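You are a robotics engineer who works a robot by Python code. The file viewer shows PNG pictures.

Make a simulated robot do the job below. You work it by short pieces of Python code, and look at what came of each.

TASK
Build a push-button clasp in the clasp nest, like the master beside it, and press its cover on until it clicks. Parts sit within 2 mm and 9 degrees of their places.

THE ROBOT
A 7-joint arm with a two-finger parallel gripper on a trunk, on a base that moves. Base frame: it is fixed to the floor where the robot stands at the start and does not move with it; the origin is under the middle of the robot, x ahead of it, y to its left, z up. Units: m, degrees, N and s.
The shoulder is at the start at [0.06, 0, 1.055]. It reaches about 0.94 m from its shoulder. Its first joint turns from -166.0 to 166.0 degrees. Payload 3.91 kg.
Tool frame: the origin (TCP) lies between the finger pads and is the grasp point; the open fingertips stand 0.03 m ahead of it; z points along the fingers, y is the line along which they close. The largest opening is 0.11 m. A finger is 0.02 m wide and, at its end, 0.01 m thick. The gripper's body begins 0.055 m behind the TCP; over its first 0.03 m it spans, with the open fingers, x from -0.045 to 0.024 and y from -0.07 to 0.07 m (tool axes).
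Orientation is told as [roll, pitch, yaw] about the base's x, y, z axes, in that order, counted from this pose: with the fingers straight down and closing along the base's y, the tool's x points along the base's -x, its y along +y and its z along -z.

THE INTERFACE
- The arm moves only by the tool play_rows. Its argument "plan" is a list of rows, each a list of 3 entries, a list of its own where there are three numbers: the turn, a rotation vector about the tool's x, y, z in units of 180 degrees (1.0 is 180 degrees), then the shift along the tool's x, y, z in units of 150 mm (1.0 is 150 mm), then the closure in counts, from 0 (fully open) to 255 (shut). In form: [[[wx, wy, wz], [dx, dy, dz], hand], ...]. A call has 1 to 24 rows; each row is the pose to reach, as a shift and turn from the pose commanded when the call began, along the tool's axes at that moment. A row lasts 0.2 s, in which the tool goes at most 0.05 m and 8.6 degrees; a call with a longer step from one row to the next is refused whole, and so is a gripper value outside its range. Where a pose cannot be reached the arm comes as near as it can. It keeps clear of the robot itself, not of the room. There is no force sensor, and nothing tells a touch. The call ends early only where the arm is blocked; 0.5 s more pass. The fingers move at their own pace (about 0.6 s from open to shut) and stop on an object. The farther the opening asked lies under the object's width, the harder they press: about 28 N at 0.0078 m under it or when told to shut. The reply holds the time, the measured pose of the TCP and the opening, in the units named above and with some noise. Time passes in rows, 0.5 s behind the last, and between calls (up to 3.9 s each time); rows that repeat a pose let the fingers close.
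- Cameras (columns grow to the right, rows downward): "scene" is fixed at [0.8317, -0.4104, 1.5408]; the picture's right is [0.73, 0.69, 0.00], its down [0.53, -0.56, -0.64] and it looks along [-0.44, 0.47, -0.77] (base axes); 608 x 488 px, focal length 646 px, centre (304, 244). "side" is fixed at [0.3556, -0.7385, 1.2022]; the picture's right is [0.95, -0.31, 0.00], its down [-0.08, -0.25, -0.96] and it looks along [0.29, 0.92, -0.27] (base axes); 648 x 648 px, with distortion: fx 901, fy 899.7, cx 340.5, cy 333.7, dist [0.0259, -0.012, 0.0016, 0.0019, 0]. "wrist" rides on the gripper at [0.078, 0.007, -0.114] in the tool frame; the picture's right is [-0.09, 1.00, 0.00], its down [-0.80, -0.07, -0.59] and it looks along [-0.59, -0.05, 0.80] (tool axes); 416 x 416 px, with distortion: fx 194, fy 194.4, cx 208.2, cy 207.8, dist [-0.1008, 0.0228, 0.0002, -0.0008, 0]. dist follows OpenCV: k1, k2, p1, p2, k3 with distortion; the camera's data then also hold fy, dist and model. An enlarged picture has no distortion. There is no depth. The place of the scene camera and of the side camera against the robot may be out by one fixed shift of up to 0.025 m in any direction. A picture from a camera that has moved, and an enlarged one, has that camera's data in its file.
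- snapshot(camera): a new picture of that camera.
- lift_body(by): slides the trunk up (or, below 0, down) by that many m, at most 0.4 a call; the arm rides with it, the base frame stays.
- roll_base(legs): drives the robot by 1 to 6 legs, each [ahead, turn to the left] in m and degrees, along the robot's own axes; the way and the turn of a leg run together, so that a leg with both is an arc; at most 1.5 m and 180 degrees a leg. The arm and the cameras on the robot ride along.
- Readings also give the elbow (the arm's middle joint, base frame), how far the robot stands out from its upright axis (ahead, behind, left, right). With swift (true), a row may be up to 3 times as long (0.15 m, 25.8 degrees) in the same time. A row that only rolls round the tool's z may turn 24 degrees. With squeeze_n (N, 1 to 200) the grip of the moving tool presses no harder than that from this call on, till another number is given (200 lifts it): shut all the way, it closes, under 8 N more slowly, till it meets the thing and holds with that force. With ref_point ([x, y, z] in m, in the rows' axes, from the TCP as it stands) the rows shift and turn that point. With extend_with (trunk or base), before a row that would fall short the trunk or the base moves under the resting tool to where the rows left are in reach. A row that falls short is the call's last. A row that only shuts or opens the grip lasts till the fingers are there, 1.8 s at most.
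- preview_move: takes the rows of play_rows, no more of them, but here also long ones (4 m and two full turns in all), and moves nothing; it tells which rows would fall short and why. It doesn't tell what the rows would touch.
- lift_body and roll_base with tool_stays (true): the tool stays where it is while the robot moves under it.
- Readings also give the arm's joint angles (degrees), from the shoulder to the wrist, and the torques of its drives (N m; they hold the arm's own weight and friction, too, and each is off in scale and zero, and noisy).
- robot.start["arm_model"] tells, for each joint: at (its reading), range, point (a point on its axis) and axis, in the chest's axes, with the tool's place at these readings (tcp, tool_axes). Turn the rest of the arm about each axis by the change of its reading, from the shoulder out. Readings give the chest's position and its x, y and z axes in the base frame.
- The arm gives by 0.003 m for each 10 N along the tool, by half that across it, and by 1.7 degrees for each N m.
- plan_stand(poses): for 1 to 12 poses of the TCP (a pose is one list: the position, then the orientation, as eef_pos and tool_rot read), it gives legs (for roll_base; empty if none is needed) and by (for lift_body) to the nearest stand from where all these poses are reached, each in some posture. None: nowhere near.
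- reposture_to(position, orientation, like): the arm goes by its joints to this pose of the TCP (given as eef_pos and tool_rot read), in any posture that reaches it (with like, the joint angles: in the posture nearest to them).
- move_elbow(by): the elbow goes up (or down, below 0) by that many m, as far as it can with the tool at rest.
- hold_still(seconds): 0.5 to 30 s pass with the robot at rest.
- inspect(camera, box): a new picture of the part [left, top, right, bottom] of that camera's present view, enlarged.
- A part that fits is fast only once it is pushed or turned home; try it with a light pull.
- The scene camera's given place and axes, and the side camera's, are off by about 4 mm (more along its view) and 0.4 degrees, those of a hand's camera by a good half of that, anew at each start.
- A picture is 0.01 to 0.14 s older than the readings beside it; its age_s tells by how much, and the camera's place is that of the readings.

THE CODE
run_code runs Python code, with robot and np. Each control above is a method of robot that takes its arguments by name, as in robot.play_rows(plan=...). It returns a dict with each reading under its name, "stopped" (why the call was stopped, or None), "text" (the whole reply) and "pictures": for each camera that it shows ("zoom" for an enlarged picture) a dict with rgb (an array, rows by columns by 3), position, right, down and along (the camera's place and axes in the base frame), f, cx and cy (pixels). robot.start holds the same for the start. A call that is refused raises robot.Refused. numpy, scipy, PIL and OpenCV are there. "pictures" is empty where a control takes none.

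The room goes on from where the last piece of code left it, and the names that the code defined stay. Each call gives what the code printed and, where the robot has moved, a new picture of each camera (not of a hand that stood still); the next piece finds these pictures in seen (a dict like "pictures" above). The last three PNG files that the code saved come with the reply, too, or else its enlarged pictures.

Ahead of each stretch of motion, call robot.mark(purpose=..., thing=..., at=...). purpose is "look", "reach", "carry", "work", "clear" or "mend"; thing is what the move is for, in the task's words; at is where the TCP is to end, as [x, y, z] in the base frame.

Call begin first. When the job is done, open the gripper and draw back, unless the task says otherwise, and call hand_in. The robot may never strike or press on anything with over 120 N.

Request:
begin()

```text
The code runs in /workdir/runs/start0.
time_s: 0.0
eef_pos: [0.327, -0.25, 1.0599]
tool_rot: [-0.1, 0.0, 0.0]
gripper_width: 0.1097
joint angles: [-8.3, 4.7, -53.7, 121.9, 4.6, 55.4, -47.9]
joint torques: [-0.01, -6.9, -0.34, -6.76, -0.01, 0.02, -0.03]
elbow: [0.121, -0.0207, 1.4329]
trunk travel left (down, up): [-0.5, 0.11]
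robot x, y, heading: [-0.0012, 0.0051, -0.0]
stands out: [0.385, 0.25, 0.258, 0.32]
chest position: [-0.0005, -0.0011, 1.0545]
chest axes: [[1.0, 0.0, 0.0], [0.0, 1.0, 0.0], [0.0, 0.0, 1.0]]
at 0 s; pictures: scene, wrist, side
```

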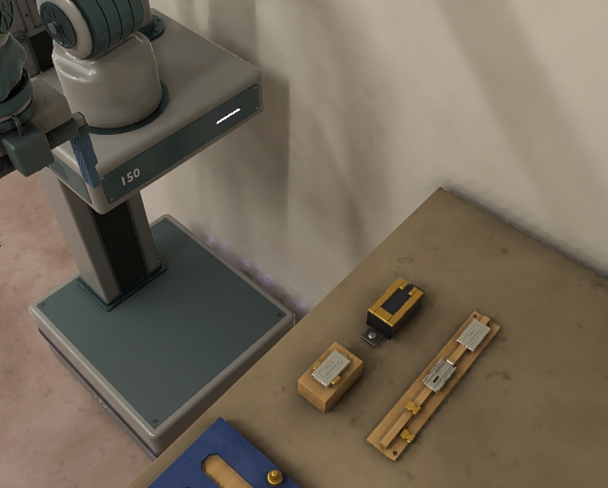

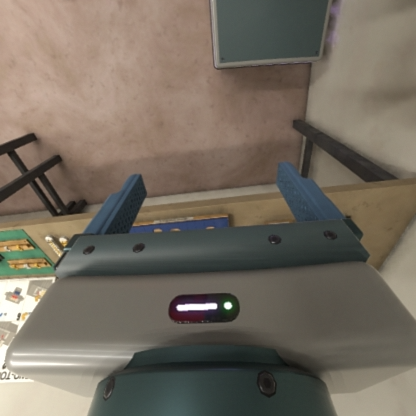

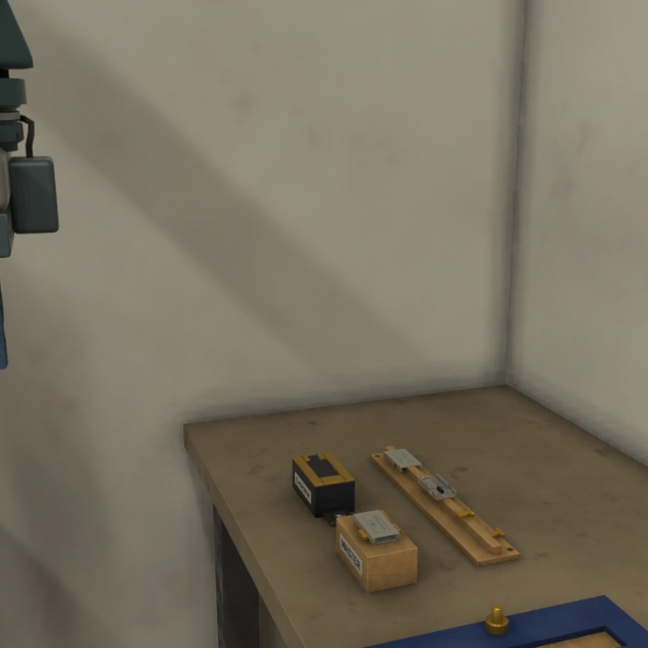

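```python
import numpy as np, cv2, json
from PIL import Image
print({k:(v if k!='pictures' else None) for k,v in robot.start.items()})
for k,p in robot.start['pictures'].items():
    print(k,{a:b for a,b in p.items() if a!='rgb'})
r=robot.inspect(camera='scene',box=[280,260,520,470])
print(r['text'])
r=robot.inspect(camera='side',box=[280,420,540,610])
print(r['text'])
```

```text
{'stopped': None, 'text': 'time_s: 0.0\neef_pos: [0.327, -0.25, 1.0599]\ntool_rot: [-0.1, 0.0, 0.0]\ngripper_width: 0.1097\njoint angles: [-8.3, 4.7, -53.7, 121.9, 4.6, 55.4, -47.9]\njoint torques: [-0.01, -6.9, -0.34, -6.76, -0.01, 0.02, -0.03]\nelbow: [0.121, -0.0207, 1.4329]\ntrunk travel left (down, up): [-0.5, 0.11]\nrobot x, y, heading: [-0.0012, 0.0051, -0.0]\nstands out: [0.385, 0.25, 0.258, 0.32]\nchest position: [-0.0005, -0.0011, 1.0545]\nchest axes: [[1.0, 0.0, 0.0], [0.0, 1.0, 0.0], [0.0, 0.0, 1.0]]', 'time_s': 0.0, 'eef_pos': [0.327, -0.25, 1.0599], 'tool_rot': [-0.1, 0.0, 0.0], 'gripper_width': 0.1097, 'joint angles': [-8.3, 4.7, -53.7, 121.9, 4.6, 55.4, -47.9], 'joint torques': [-0.01, -6.9, -0.34, -6.76, -0.01, 0.02, -0.03], 'elbow': [0.121, -0.0207, 1.4329], 'trunk travel left (down, up)': [-0.5, 0.11], 'robot x, y, heading': [-0.0012, 0.0051, -0.0], 'stands out': [0.385, 0.25, 0.258, 0.32], 'chest position': [-0.0005, -0.0011, 1.0545], 'chest axes': [[1.0, 0.0, 0.0], [0.0, 1.0, 0.0], [0.0, 0.0, 1.0]], 'pictures': None, 'arm_model': {'at': [-8.32, 4.73, -53.74, 121.87, 4.63, 55.43, -47.94], 'range': [[-164.0, 164.0], [-84.0, 118.0], [-147.0, 147.0], [2.0, 147.0], [-164.0, 164.0], [-115.0, 115.0], [-172.0, 172.0]], 'point': [[0.06, 0.0, -0.1599], [0.06, 0.0, 0.0001], [0.0693, 0.0013, 0.1137], [0.1174, -0.0224, 0.3769], [0.1958, -0.1047, 0.3444], [0.327, -0.2503, 0.2093], [0.327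, -0.2503, 0.1393]], 'axis': [[0.0, 0.0, -1.0], [-0.1447, 0.9895, 0.0], [0.0815, 0.0119, 0.9966], [0.7096, 0.7015, -0.0664], [0.5513, -0.6115, -0.5676], [0.7427, 0.6696, 0.0001], [-0.0001, 0.0002, -1.0]], 'slides': [False, False, False, False, False, False, False], 'tcp': [0.327, -0.2502, 0.0043], 'tool_axes': [[-1.0, 0.0005, 0.0001], [0.0005, 1.0, 0.0002], [-0.0001, 0.0002, -1.0]]}}
scene {'position': array([ 0.8317, -0.4104,  1.5408]), 'right': array([0.727 , 0.6866, 0.    ]), 'down': array([ 0.5265, -0.5575, -0.6419]), 'along': array([-0.4407,  0.4667, -0.7668]), 'f': 645.9, 'cx': 304.0, 'cy': 244.0, 'age_s': 0.036}
wrist {'position': array([ 0.248 , -0.2436,  1.1732]), 'right': array([0.089 , 0.9961, 0.0017]), 'down': array([ 0.8005, -0.0725,  0.5949]), 'along': array([ 0.5927, -0.0515, -0.8038]), 'f': 194.0, 'cx': 208.2, 'cy': 207.8, 'fy': 194.4, 'dist': array([-0.1008,  0.0228,  0.0002, -0.0008,  0.    ]), 'model': 'radial', 'age_s': 0.021}
side {'position': array([ 0.3556, -0.7385,  1.2022]), 'right': array([ 0.9521, -0.3057,  0.    ]), 'down': array([-0.0816, -0.2542, -0.9637]), 'along': array([ 0.2946,  0.9176, -0.267 ]), 'f': 901.0, 'cx': 340.5, 'cy': 333.7, 'fy': 899.7, 'dist': array([ 0.0259, -0.012 ,  0.0016,  0.0019,  0.    ]), 'model': 'radial', 'age_s': 0.02}
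2.32 times; it has an f, cx and cy of its own
2.50 times; it has an f, cx and cy of its own
at 0 s; pictures: 002_zoom.png, 003_zoom.png
```

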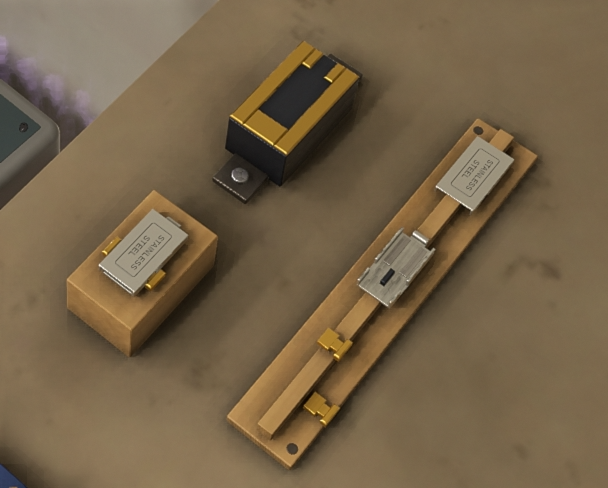

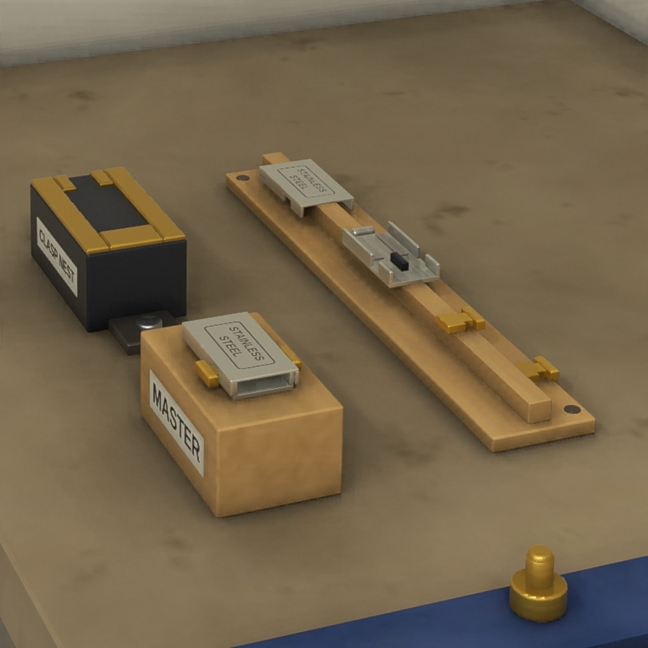

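```python
Z={}
def zoom(cam,box,name=None):
    r=robot.inspect(camera=cam,box=box)
    p=r['pictures']['zoom']
    if name: Z[name]=p
    return p
a=zoom('side',[410,460,480,530],'side_body')
b=zoom('side',[445,490,525,570],'side_btn')
c=zoom('side',[335,490,415,570],'side_master')
```

```text
at 0 s; pictures: 004_zoom.png, 005_zoom.png, 006_zoom.png
```

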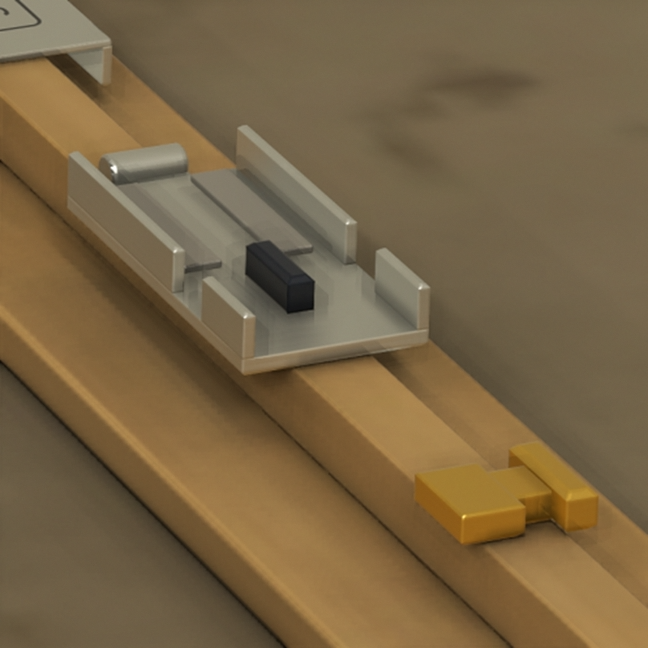

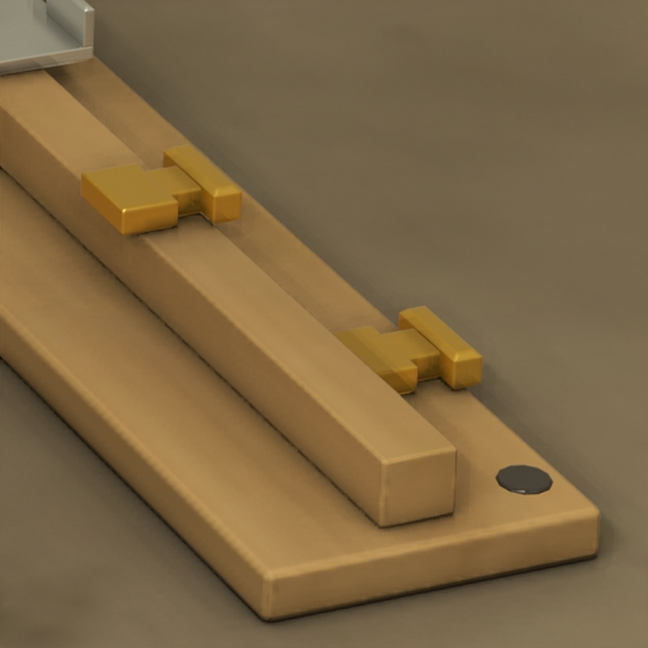

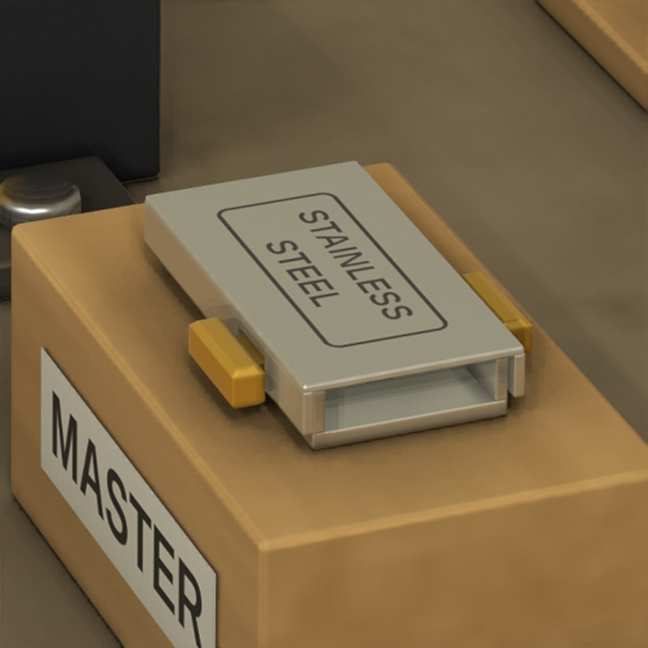

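```python
a=zoom('scene',[400,340,480,404],'sc_body')
b=zoom('scene',[370,385,450,449],'sc_btn')
c=zoom('scene',[290,335,370,399],'sc_master')
```

```text
at 0 s; pictures: 007_zoom.png, 008_zoom.png, 009_zoom.png
```

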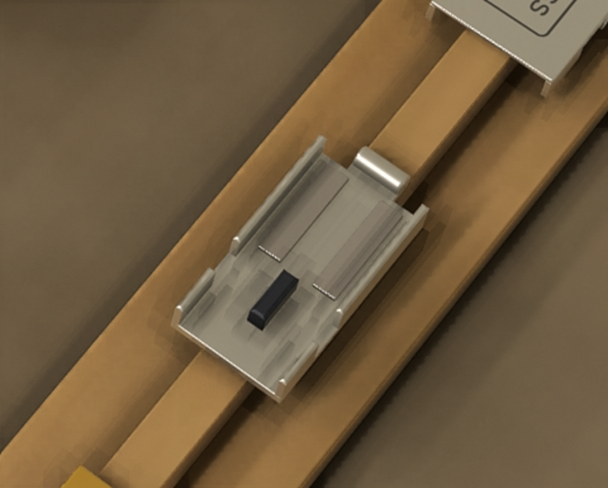

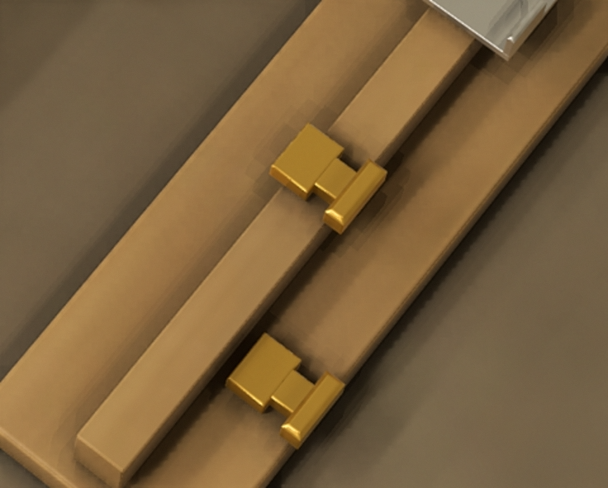

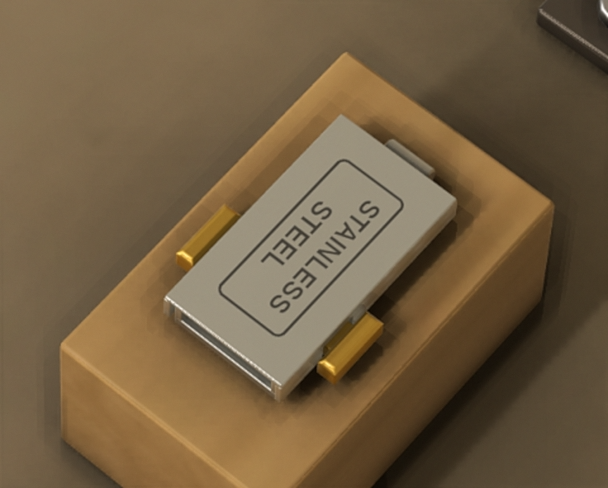

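```python
a=zoom('scene',[350,270,440,342],'sc_nest')
b=zoom('side',[283,440,363,520],'side_nest')
c=zoom('side',[370,430,440,500],'side_cover')
```

```text
at 0 s; pictures: 010_zoom.png, 011_zoom.png, 012_zoom.png
```

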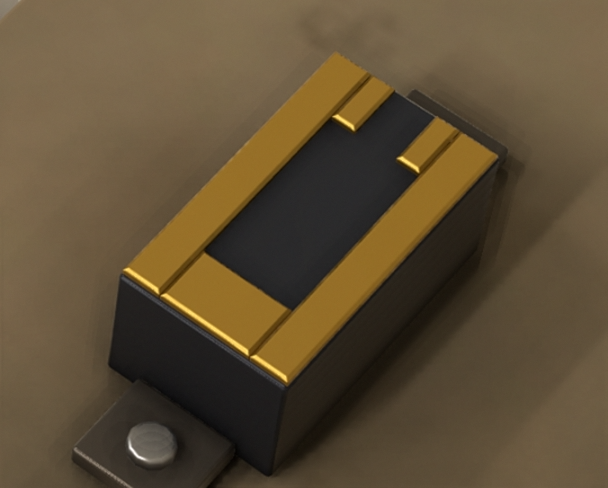

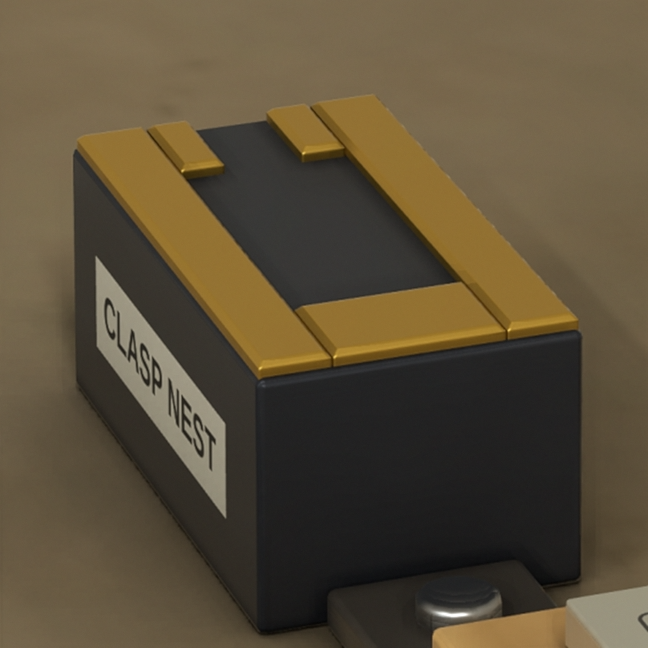

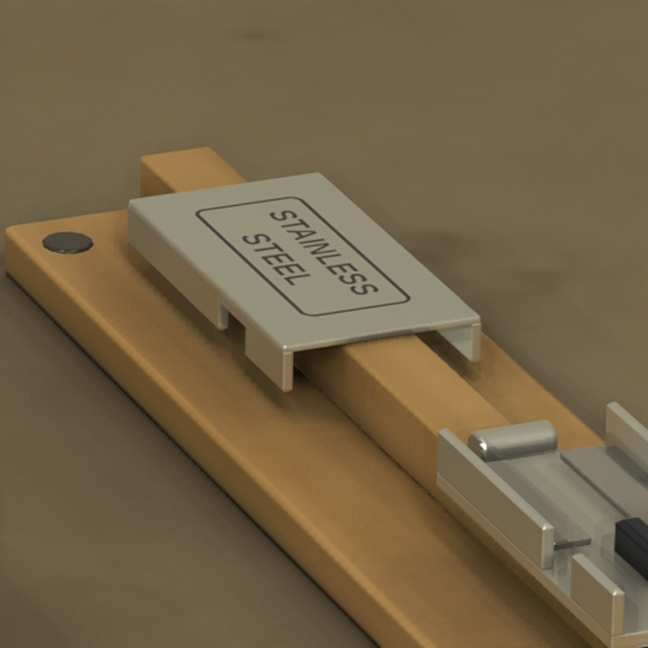

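```python
a=zoom('wrist',[0,220,110,400],'wr_card')
b=zoom('scene',[435,295,515,359],'sc_cover')
c=zoom('scene',[100,380,340,488],'sc_blue')
for k,p in Z.items():
    print(k,p['rgb'].shape,{a:b for a,b in p.items() if a!='rgb'})
```

```text
side_body (648, 648, 3) {'position': array([ 0.3556, -0.7385,  1.2022]), 'right': array([ 0.9521, -0.3057,  0.    ]), 'down': array([-0.0816, -0.2542, -0.9637]), 'along': array([ 0.2946,  0.9176, -0.267 ]), 'f': 8352.7, 'cx': -641.8, 'cy': -1169.3, 'age_s': 0.02}
side_btn (648, 648, 3) {'position': array([ 0.3556, -0.7385,  1.2022]), 'right': array([ 0.9521, -0.3057,  0.    ]), 'down': array([-0.0816, -0.2542, -0.9637]), 'along': array([ 0.2946,  0.9176, -0.267 ]), 'f': 7310.9, 'cx': -843.7, 'cy': -1265.3, 'age_s': 0.02}
side_master (648, 648, 3) {'position': array([ 0.3556, -0.7385,  1.2022]), 'right': array([ 0.9521, -0.3057,  0.    ]), 'down': array([-0.0816, -0.2542, -0.9637]), 'along': array([ 0.2946,  0.9176, -0.267 ]), 'f': 7310.9, 'cx': 45.1, 'cy': -1267.0, 'age_s': 0.02}
sc_body (488, 608, 3) {'position': array([ 0.8317, -0.4104,  1.5408]), 'right': array([0.727 , 0.6866, 0.    ]), 'down': array([ 0.5265, -0.5575, -0.6419]), 'along': array([-0.4407,  0.4667, -0.7668]), 'f': 4909.1, 'cx': -729.6, 'cy': -728.8, 'age_s': 0.036}
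sc_btn (488, 608, 3) {'position': array([ 0.8317, -0.4104,  1.5408]), 'right': array([0.727 , 0.6866, 0.    ]), 'down': array([ 0.5265, -0.5575, -0.6419]), 'along': array([-0.4407,  0.4667, -0.7668]), 'f': 4909.1, 'cx': -501.6, 'cy': -1070.8, 'age_s': 0.036}
sc_master (488, 608, 3) {'position': array([ 0.8317, -0.4104,  1.5408]), 'right': array([0.727 , 0.6866, 0.    ]), 'down': array([ 0.5265, -0.5575, -0.6419]), 'along': array([-0.4407,  0.4667, -0.7668]), 'f': 4909.1, 'cx': 106.4, 'cy': -690.8, 'age_s': 0.036}
sc_nest (488, 608, 3) {'position': array([ 0.8317, -0.4104,  1.5408]), 'right': array([0.727 , 0.6866, 0.    ]), 'down': array([ 0.5265, -0.5575, -0.6419]), 'along': array([-0.4407,  0.4667, -0.7668]), 'f': 4363.6, 'cx': -310.8, 'cy': -174.8, 'age_s': 0.036}
side_nest (648, 648, 3) {'position': array([ 0.3556, -0.7385,  1.2022]), 'right': array([ 0.9521, -0.3057,  0.    ]), 'down': array([-0.0816, -0.2542, -0.9637]), 'along': array([ 0.2946,  0.9176, -0.267 ]), 'f': 7303.1, 'cx': 465.9, 'cy': -861.9, 'age_s': 0.02}
side_cover (648, 648, 3) {'position': array([ 0.3556, -0.7385,  1.2022]), 'right': array([ 0.9521, -0.3057,  0.    ]), 'down': array([-0.0816, -0.2542, -0.9637]), 'along': array([ 0.2946,  0.9176, -0.267 ]), 'f': 8342.6, 'cx': -272.1, 'cy': -891.2, 'age_s': 0.02}
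wr_card (416, 416, 3) {'position': array([ 0.248 , -0.2436,  1.1732]), 'right': array([0.089 , 0.9961, 0.0017]), 'down': array([ 0.8005, -0.0725,  0.5949]), 'along': array([ 0.5927, -0.0515, -0.8038]), 'f': 398.3, 'cx': 486.7, 'cy': -25.8, 'age_s': 0.021}
sc_cover (488, 608, 3) {'position': array([ 0.8317, -0.4104,  1.5408]), 'right': array([0.727 , 0.6866, 0.    ]), 'down': array([ 0.5265, -0.5575, -0.6419]), 'along': array([-0.4407,  0.4667, -0.7668]), 'f': 4909.1, 'cx': -995.6, 'cy': -386.8, 'age_s': 0.036}
sc_blue (488, 608, 3) {'position': array([ 0.8317, -0.4104,  1.5408]), 'right': array([0.727 , 0.6866, 0.    ]), 'down': array([ 0.5265, -0.5575, -0.6419]), 'along': array([-0.4407,  0.4667, -0.7668]), 'f': 1636.4, 'cx': 516.8, 'cy': -130.1, 'age_s': 0.036}
at 0 s; pictures: 013_zoom.png, 014_zoom.png, 015_zoom.png
```

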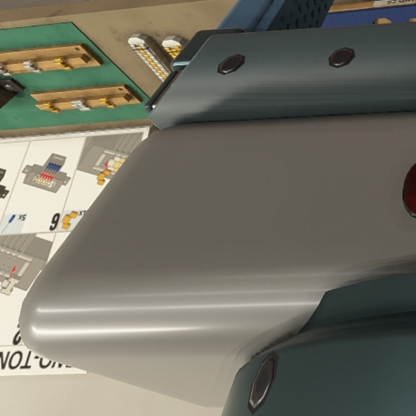

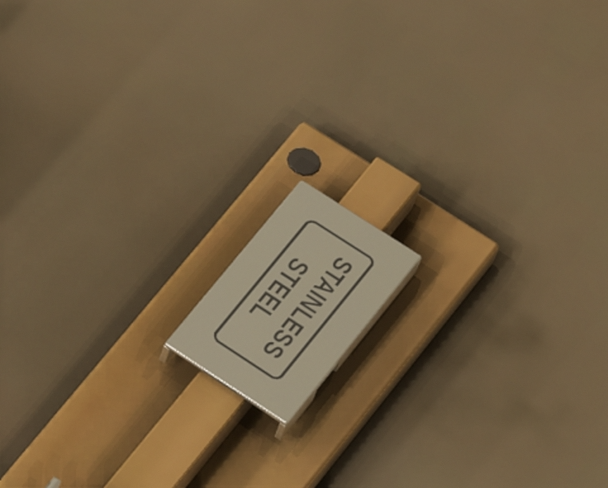

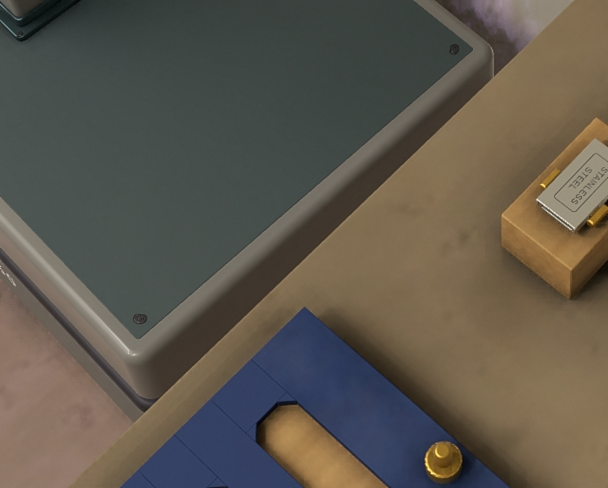

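```python
def ray(p,u,v):
    x=(u-p['cx'])/p['f']; y=(v-p['cy'])/p.get('fy',p['f'])
    if 'dist' in p and p['dist'] is not None:
        K=np.array([[p['f'],0,p['cx']],[0,p.get('fy',p['f']),p['cy']],[0,0,1.]])
        x,y=cv2.undistortPointsIter(np.array([[[u,v]]],float),K,np.array(p['dist'],float),None,None,(3,100,1e-10))[0,0] if hasattr(cv2,'undistortPointsIter') else cv2.undistortPoints(np.array([[[u,v]]],float),K,np.array(p['dist'],float))[0,0]
    d=x*np.array(p['right'])+y*np.array(p['down'])+np.array(p['along'])
    return np.array(p['position'],float),d/np.linalg.norm(d)
def tri(obs):
    A=np.zeros((3,3));b=np.zeros(3);R=[]
    for p,u,v in obs:
        if isinstance(p,str): p=Z[p]
        o,d=ray(p,u,v);M=np.eye(3)-np.outer(d,d);A+=M;b+=M@o;R.append((o,M))
    X=np.linalg.solve(A,b)
    return X,[np.linalg.norm(M@(X-o)) for o,M in R]
def onz(p,u,v,z):
    if isinstance(p,str): p=Z[p]
    o,d=ray(p,u,v);return o+d*(z-o[2])/d[2]
def proj(p,X):
    if isinstance(p,str): p=Z[p]
    X=np.asarray(X,float)-np.array(p['position'])
    x=X@np.array(p['right']);y=X@np.array(p['down']);z=X@np.array(p['along'])
    x=x/z;y=y/z
    if 'dist' in p and p['dist'] is not None:
        k1,k2,p1,p2,k3=p['dist'];r2=x*x+y*y;s=1+k1*r2+k2*r2**2+k3*r2**3
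        x,y=x*s+2*p1*x*y+p2*(r2+2*x*x),y*s+p1*(r2+2*y*y)+2*p2*x*y
    return np.stack([p['cx']+p['f']*x,p['cy']+p.get('fy',p['f'])*y],-1)
np.set_printoptions(precision=4,suppress=True,linewidth=160)
P={
'nest--':[('sc_nest',122,272),('side_nest',257,374)],
'nest+-':[('sc_nest',287,381),('side_nest',578,327)],
'nest++':[('sc_nest',497,155),('side_nest',375,97)],
'nest-+':[('sc_nest',337,53),('side_nest',77,140)],
'nestbot+-':[('sc_nest',273,475),('side_nest',581,581)],
'nestbot--':[('sc_nest',108,364),('side_nest',260,634)],
'cov--':[('sc_cover',165,344),('side_cover',284,349)],
'cov+-':[('sc_cover',288,423),('side_cover',481,321)],
'cov++':[('sc_cover',421,257),('side_cover',319,173)],
'cov-+':[('sc_cover',301,181),('side_cover',128,200)],
'mas--':[('sc_master',165,298),('side_master',304,388)],
'mas+-':[('sc_master',283,388),('side_master',523,351)],
'mas++':[('sc_master',457,201),('side_master',357,161)],
'mas-+':[('sc_master',341,114),('side_master',145,196)],
'body--b':[('sc_body',172,325),('side_body',244,374)],
'body+-b':[('sc_body',279,401),('side_body',428,342)],
'body-+t':[('sc_body',321,137),('side_body',73,153)],
'body++t':[('sc_body',426,206),('side_body',243,127)],
'b1--':[('sc_btn',271,168),('side_btn',125,210)],
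'b1-+':[('sc_btn',310,124),('side_btn',82,174)],
'b1h++':[('sc_btn',386,170),('side_btn',194,146)],
'b2h++':[('sc_btn',345,381),('side_btn',426,307)],
'rail--':[('sc_btn',76,437),('side_btn',383,460)],
'rail+-':[('sc_btn',121,474),('side_btn',455,447)],
'screw+':[('sc_cover',303.5,161.5),('side_cover',67.5,241.5)],
}
for k,o in P.items():
    X,e=tri(o);print(k,X,np.array(e)*1000)
```

```text
nest-- [ 0.5668 -0.0097  0.8456] [2.3397 2.3397]
nest+- [ 0.6054 -0.0075  0.8453] [1.8697 1.8697]
nest++ [0.6027 0.0617 0.8459] [2.2985 2.2985]
nest-+ [0.5643 0.0602 0.8457] [2.4316 2.4316]
nestbot+- [ 0.6062 -0.0074  0.8129] [2.096 2.096]
nestbot-- [ 0.5667 -0.01    0.8135] [2.2373 2.2373]
cov-- [0.6723 0.0432 0.8274] [2.2654 2.2654]
cov+- [0.6961 0.0447 0.827 ] [2.1116 2.1116]
cov++ [0.6941 0.0876 0.8275] [2.3403 2.3403]
cov-+ [0.6705 0.0865 0.8276] [2.4348 2.4348]
mas-- [ 0.5795 -0.1305  0.8531] [2.2925 2.2925]
mas+- [ 0.6031 -0.129   0.8525] [2.3232 2.3232]
mas++ [ 0.6014 -0.0859  0.8529] [2.3444 2.3444]
mas-+ [ 0.5776 -0.0869  0.8531] [2.2512 2.2512]
body--b [ 0.6768 -0.0355  0.8273] [2.192 2.192]
body+-b [ 0.6973 -0.0348  0.8275] [2.1231 2.1231]
body-+t [0.6753 0.0056 0.8337] [2.3855 2.3855]
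body++t [0.6952 0.0069 0.8334] [2.2908 2.2908]
b1-- [ 0.6819 -0.0767  0.8306] [2.3594 2.3594]
b1-+ [ 0.6817 -0.0662  0.83  ] [2.4013 2.4013]
b1h++ [ 0.6955 -0.065   0.831 ] [2.032 2.032]
b2h++ [ 0.7103 -0.0933  0.8228] [2.149 2.149]
rail-- [ 0.6865 -0.13    0.8272] [2.5066 2.5066]
rail+- [ 0.695  -0.1297  0.8271] [2.5797 2.5797]
screw+ [0.6666 0.0961 0.8191] [2.3676 2.3676]
at 0 s; pictures: none, as the robot has not moved
```

```python
a=zoom('scene',[40,110,140,200],'sc_f0')
b=zoom('side',[0,240,140,380],'side_f0')
c=zoom('wrist',[260,140,360,240],'wr_f0')
tcp=np.array([0.327,-0.25,1.0599])
for nm in ['sc_f0','side_f0','wr_f0']:
    print(nm,[proj(nm,tcp+np.array([sx*0.01,0.055+sy*0.01,-0.03])).round(0) for sx in(-1,1) for sy in (0,1)])
```

```text
sc_f0 [array([362., 419.]), array([403., 394.]), array([420., 467.]), array([461., 442.])]
side_f0 [array([-11., 676.]), array([ -8., 653.]), array([153., 661.]), array([154., 638.])]
wr_f0 [array([ 61., 122.]), array([109., 118.]), array([ 50., 203.]), array([ 95., 200.])]
at 0 s; pictures: 016_zoom.png, 017_zoom.png, 018_zoom.png
```

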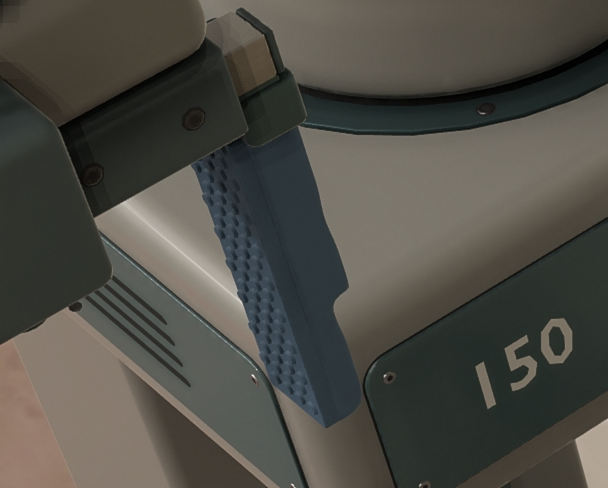

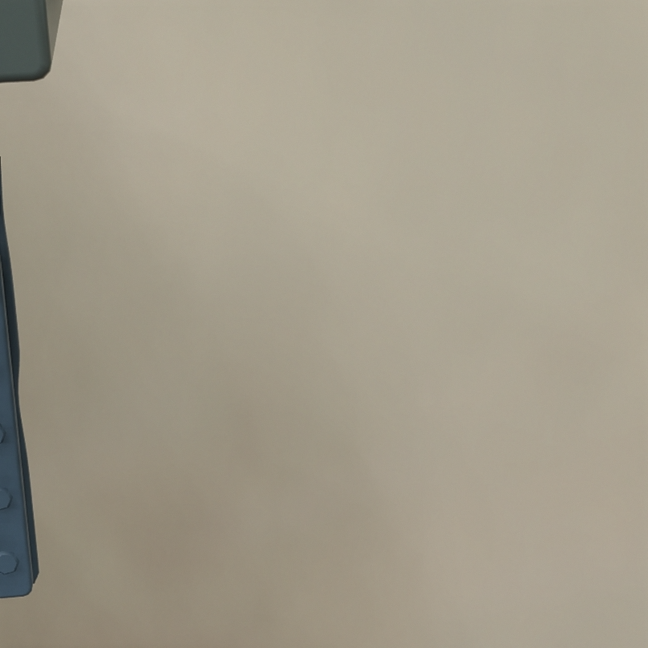

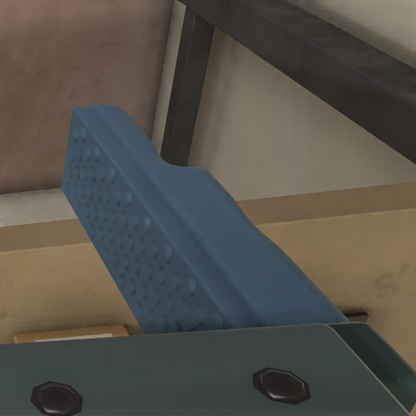

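```python
X,e=tri([('sc_f0',327,428),('side_f0',31,596)]);print(X,e, X-np.array([0.337,-0.195,1.0299]))
from scipy.spatial.transform import Rotation as Rot
R0=np.diag([-1.,1,-1])
def Rtool(rpy): return Rot.from_euler('xyz',rpy,degrees=True).as_matrix()@R0
AM=robot.start['arm_model']
def fk(q,chest=np.array([0,0,1.0545])):
    T=np.eye(4)
    for i in range(7):
        a=np.array(AM['axis'][i]);a=a/np.linalg.norm(a);p=np.array(AM['point'][i])
        R=Rot.from_rotvec(a*np.radians(q[i]-AM['at'][i])).as_matrix()
        Ti=np.eye(4);Ti[:3,:3]=R;Ti[:3,3]=p-R@p
        T=T@Ti
    return T[:3,:3]@np.array(AM['tcp'])+T[:3,3]+chest, T[:3,:3]@np.array(AM['tool_axes']).T
print(fk(robot.start['joint angles']))
CMD={'p':np.array([0.327,-0.25,1.06]),'R':Rtool([0,0,0])}
def row(p,R,h,ref=None):
    ref=ref or CMD
    w=Rot.from_matrix(ref['R'].T@R).as_rotvec()/np.pi
    d=ref['R'].T@(np.array(p)-ref['p'])/0.15
    return [[float(x) for x in w],[float(x) for x in d],float(h)]
for yaw in (90,-90):
    r=robot.preview_move(plan=[row([0.68,-0.02,0.92],Rtool([0,0,yaw]),150)])
    print(r['text'])
```

```text
[ 0.3246 -0.2058  1.0423] [np.float64(0.0013534375704718272), np.float64(0.0013534375704715707)] [-0.0124 -0.0108  0.0124]
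(array([ 0.3269, -0.2501,  1.0587]), array([[-1.    ,  0.0006,  0.0001],
       [ 0.0006,  1.    ,  0.    ],
       [-0.0001,  0.    , -1.    ]]))
every row is in reach
every row is in reach
at 0 s; pictures: scene, wrist, side
```

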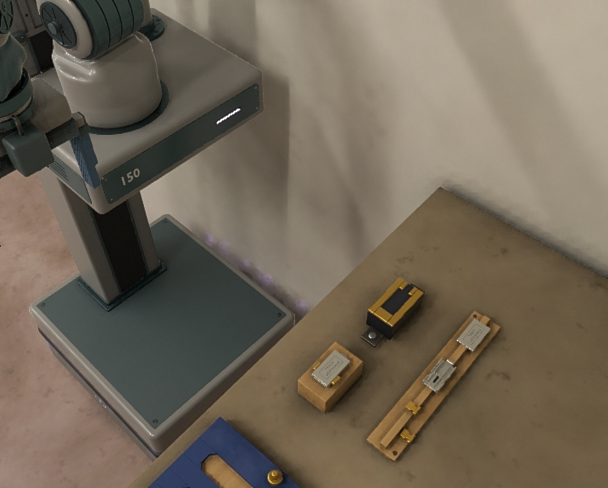

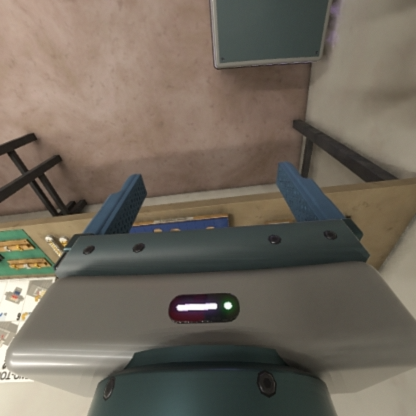

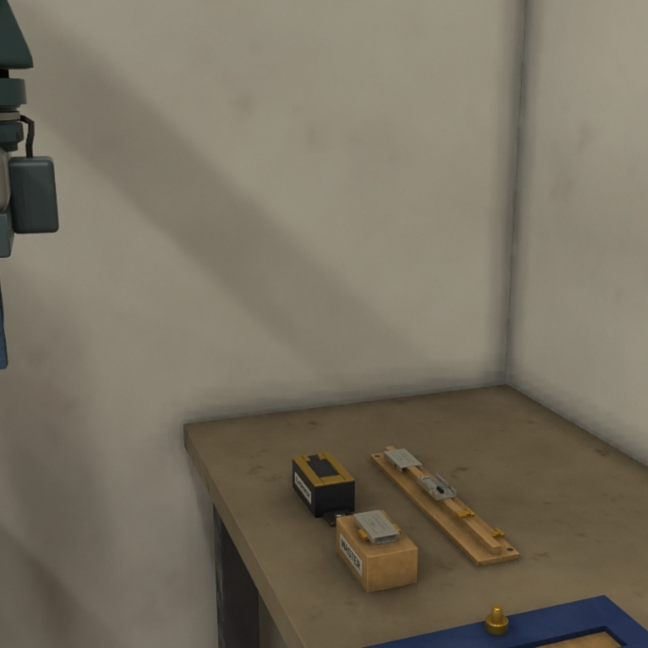

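```python
CMD['h']=0.0
LOG=[]
def hcount(w): return float(np.clip(255*(1-w/0.11),0,255))
def play(poses,**kw):
    rows=[row(p,R,h) for p,R,h in poses]
    r=robot.play_rows(plan=rows,**kw)
    CMD['p']=np.array(poses[-1][0],float);CMD['R']=poses[-1][1];CMD['h']=poses[-1][2]
    LOG.append((dict(CMD),{k:v for k,v in r.items() if k!='pictures'}))
    e=Rot.from_matrix(CMD['R']@R0.T).as_euler('xyz',degrees=True)
    print('stopped:',r['stopped'],'| cmd',CMD['p'],e.round(2),'| meas',r['eef_pos'],r['tool_rot'],'w',r['gripper_width'],'t',r['time_s'])
    print('  q',r['joint angles'],'tau',r['joint torques'],'chest',r['chest position'])
    return r
def prof(n,a=0.25):
    t=np.arange(1,n+1)/n;v=1/(1-a)
    return np.where(t<a,0.5*v*t*t/a,np.where(t>1-a,1-0.5*v*(1-t)**2/a,v*(t-a/2)))
def line(p1,yaw0,yaw1,h1,n,p0=None,h0=None,a=0.25):
    p0=CMD['p'] if p0 is None else np.array(p0);h0=CMD['h'] if h0 is None else h0
    return [(p0+(np.array(p1)-p0)*s,Rtool([0,0,yaw0+(yaw1-yaw0)*s]),h0+(h1-h0)*s) for s in prof(n,a)]
def chk(poses):
    p,R=CMD['p'],CMD['R'];m=[0,0]
    for q,S,h in poses:
        m[0]=max(m[0],np.linalg.norm(q-p));m[1]=max(m[1],np.degrees(Rot.from_matrix(R.T@S).magnitude()));p,R=q,S
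    return len(poses),m
ps=line([0.698,-0.004,0.89],0,92.5,hcount(0.036),15)
print(chk(ps))
robot.mark(purpose='reach',thing='clasp body',at=[0.698,-0.004,0.847])
r=play(ps)
print(r['text'])
```

```text
(15, [np.float64(0.0423559985985923), np.float64(8.222222222222229)])
stopped: None | cmd [ 0.698 -0.004  0.89 ] [ 0.   0.  92.5] | meas [0.6985, -0.0045, 0.8883] [0.0, -0.2, 92.3] w 0.0361 t 3.5
  q [-8.2, 53.6, -15.6, 70.8, 15.1, 57.5, -101.8] tau [-0.59, -24.97, -1.7, -6.95, 0.01, -0.05, 0.05] chest [-0.0004, -0.0011, 1.0547]
time_s: 3.5
eef_pos: [0.6985, -0.0045, 0.8883]
tool_rot: [0.0, -0.2, 92.3]
gripper_width: 0.0361
joint angles: [-8.2, 53.6, -15.6, 70.8, 15.1, 57.5, -101.8]
joint torques: [-0.59, -24.97, -1.7, -6.95, 0.01, -0.05, 0.05]
elbow: [0.3855, 0.0358, 1.2477]
joints allow a turn about the tool's z of: [300.0, -110.0]
trunk travel left (down, up): [-0.5, 0.11]
robot x, y, heading: [-0.0012, 0.0051, -0.0]
stands out: [0.755, 0.25, 0.258, 0.258]
chest position: [-0.0004, -0.0011, 1.0547]
chest axes: [[1.0, 0.0, -0.0001], [0.0, 1.0, 0.0], [0.0001, 0.0, 1.0]]
at 4 s; pictures: scene, wrist, side
```

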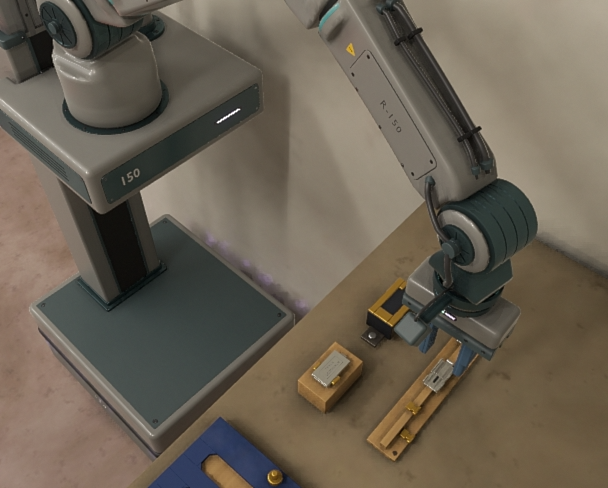

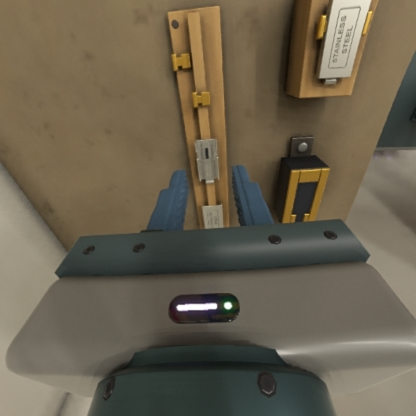

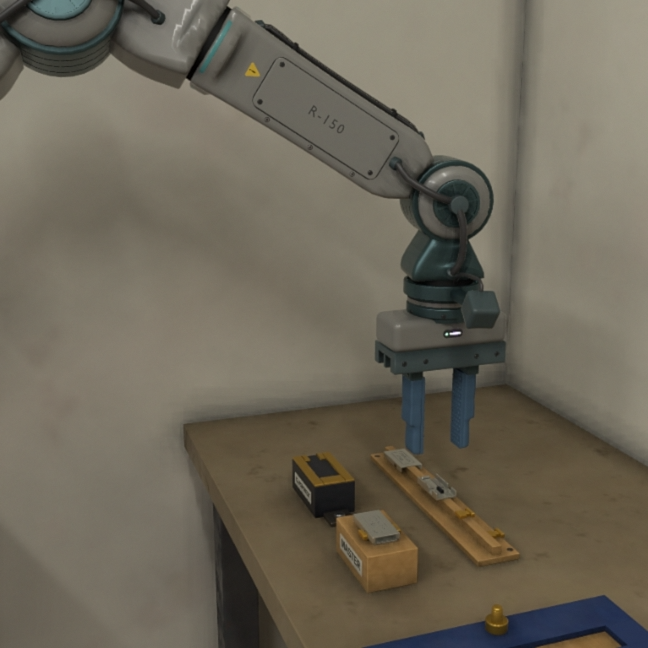

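```python
r=robot.snapshot(camera='wrist');print(r['text']); print({k:v for k,v in r.items() if k not in('pictures','text')})
Z['w1_full']=r['pictures']['wrist']
a=zoom('wrist',[160,125,260,225],'w1_fing')
a=zoom('wrist',[155,45,225,115],'w1_btn')
a=zoom('wrist',[265,145,345,225],'w1_nest')
for k in ['w1_full','w1_fing','w1_btn','w1_nest']:print({a:b for a,b in Z[k].items() if a!='rgb'})
```

```text
taken
{'stopped': None, 'taken': ''}
{'position': array([ 0.6956, -0.0834,  1.0016]), 'right': array([-0.9989,  0.0473,  0.0002]), 'down': array([0.038 , 0.8017, 0.5965]), 'along': array([ 0.0281,  0.5958, -0.8026]), 'f': 194.0, 'cx': 208.2, 'cy': 207.8, 'fy': 194.4, 'dist': array([-0.1008,  0.0228,  0.0002, -0.0008,  0.    ]), 'model': 'radial', 'age_s': 0.042}
{'position': array([ 0.6956, -0.0834,  1.0016]), 'right': array([-0.9989,  0.0473,  0.0002]), 'down': array([0.038 , 0.8017, 0.5965]), 'along': array([ 0.0281,  0.5958, -0.8026]), 'f': 786.8, 'cx': 200.0, 'cy': 344.9, 'age_s': 0.042}
{'position': array([ 0.6956, -0.0834,  1.0016]), 'right': array([-0.9989,  0.0473,  0.0002]), 'down': array([0.038 , 0.8017, 0.5965]), 'along': array([ 0.0281,  0.5958, -0.8026]), 'f': 1005.8, 'cx': 309.1, 'cy': 908.0, 'age_s': 0.042}
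{'position': array([ 0.6956, -0.0834,  1.0016]), 'right': array([-0.9989,  0.0473,  0.0002]), 'down': array([0.038 , 0.8017, 0.5965]), 'along': array([ 0.0281,  0.5958, -0.8026]), 'f': 914.4, 'cx': -270.4, 'cy': 322.5, 'age_s': 0.042}
at 4 s; pictures: 025_zoom.png, 026_zoom.png, 027_zoom.png
```

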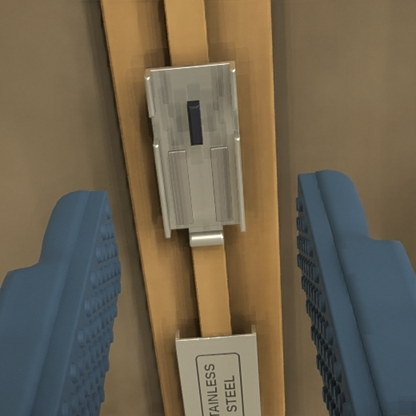

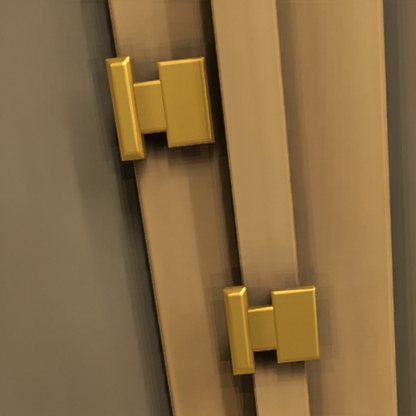

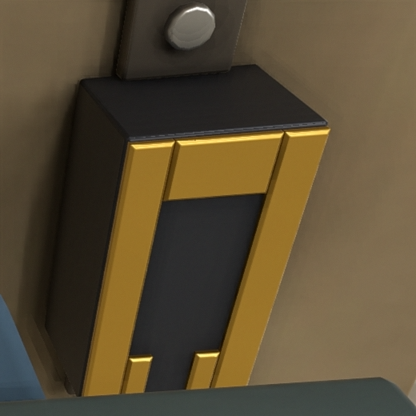

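```python
a=zoom('wrist',[285,0,385,100],'w1_master')
a=zoom('wrist',[172,125,242,195],'w1_body')
a=zoom('side',[385,400,493,508],'s1_fing')
```

```text
at 4 s; pictures: 028_zoom.png, 029_zoom.png, 030_zoom.png
```

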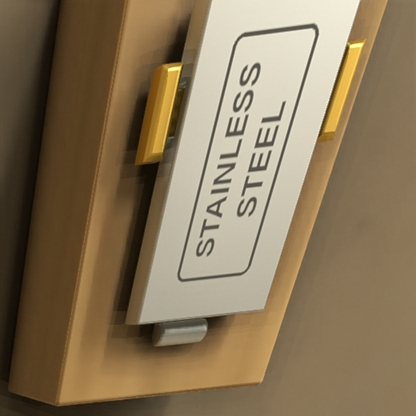

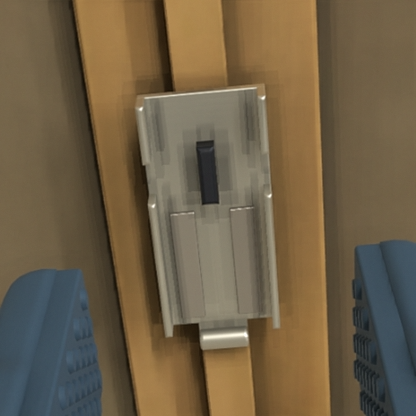

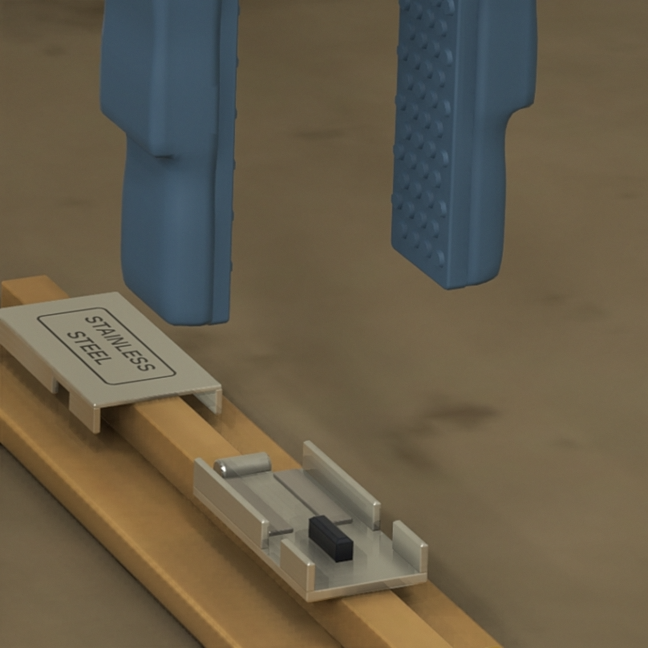

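```python
a=zoom('scene',[395,315,496,396],'c1_fing')
a=zoom('wrist',[160,0,230,70],'w1_end')
a=zoom('wrist',[265,105,335,175],'w1_bolt')
```

```text
at 4 s; pictures: 031_zoom.png, 032_zoom.png, 033_zoom.png
```

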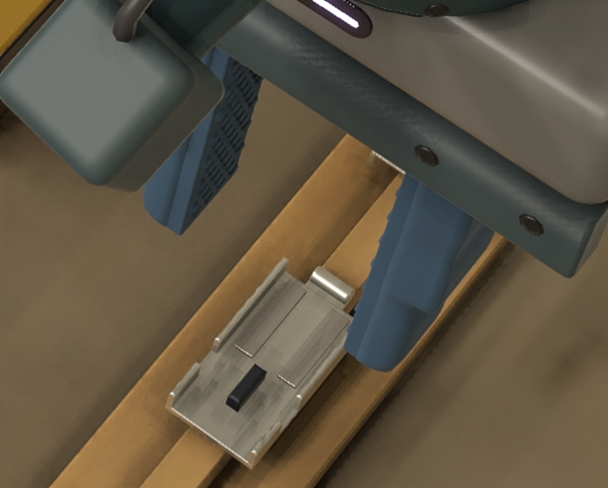

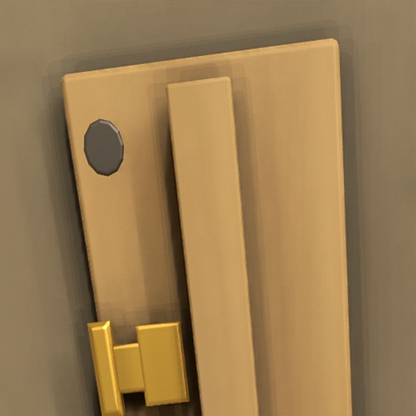

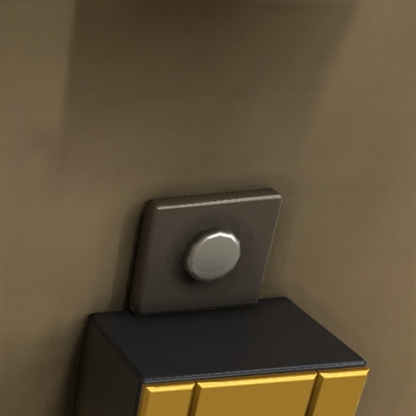

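```python
from scipy.optimize import least_squares
def cam_of(n):
    if n.startswith(('sc_','c')): return 'scene'
    if n.startswith(('side','s')): return 'side'
    return 'wrist'
# nominal wrist mount from the start reading
def Rc(p): 
    M=np.stack([p['right'],p['down'],p['along']],1).astype(float);U,_,Vt=np.linalg.svd(M);return U@Vt
for n,(pos,rot) in {'wr_f0':([0.327,-0.25,1.0599],[-0.1,0,0]),'w1_fing':([0.6985,-0.0045,0.8883],[0,-0.2,92.3])}.items():
    R=Rtool(rot);print(R.T@(Z[n]['position']-np.array(pos)));print(R.T@Rc(Z[n]))
def show(name,box=None,s=3,pts=None,segs=None,fn='v.png',grid=20,gain=1.0):
    im=(Z[name] if isinstance(name,str) else name)['rgb']
    if box is None: box=[0,0,im.shape[1],im.shape[0]]
    l,t,r_,b=box
    c=cv2.resize(im[t:b,l:r_],None,fx=s,fy=s,interpolation=cv2.INTER_CUBIC)
    c=np.clip(c.astype(float)*gain,0,255).astype(np.uint8).copy()
    if grid:
        for u in range((l+grid-1)//grid*grid,r_,grid):
            cv2.line(c,(int((u-l)*s),0),(int((u-l)*s),8),(255,255,255),1);cv2.putText(c,str(u),(int((u-l)*s)+2,20),0,0.35,(255,255,255),1)
        for v in range((t+grid-1)//grid*grid,b,grid):
            cv2.line(c,(0,int((v-t)*s)),(8,int((v-t)*s)),(255,255,255),1);cv2.putText(c,str(v),(10,int((v-t)*s)+4),0,0.35,(255,255,255),1)
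    f=lambda q:(int(round(((q[0]-l)*s-0.5)*16)),int(round(((q[1]-t)*s-0.5)*16)))
    for sg in (segs or []):
        col=sg[2] if len(sg)>2 else (0,255,0)
        cv2.line(c,f(sg[0]),f(sg[1]),col,1,cv2.LINE_AA,4)
    for q in (pts if pts is not None else []):
        cv2.circle(c,f(q),32,(255,0,0),1,cv2.LINE_AA,4)
    if fn: Image.fromarray(c).save(fn)
    return c
_=show('w1_body',[100,60,320,370],3,fn='a.png',gain=1.2)
_=show('w1_btn',[80,30,340,390],3,fn='b.png',gain=1.2)
_=show('w1_nest',[60,100,350,410],3,fn='c.png',gain=1.3)
```

```text
[ 0.079   0.0062 -0.1133]
[[-0.089  -0.8005 -0.5927]
 [ 0.996  -0.0736 -0.0501]
 [-0.0035 -0.5948  0.8039]]
[ 0.0783  0.0061 -0.1136]
[[-0.0873 -0.8016 -0.5914]
 [ 0.9962 -0.0702 -0.052 ]
 [ 0.0001 -0.5937  0.8047]]
at 4 s; pictures: a.png, b.png, c.png
```

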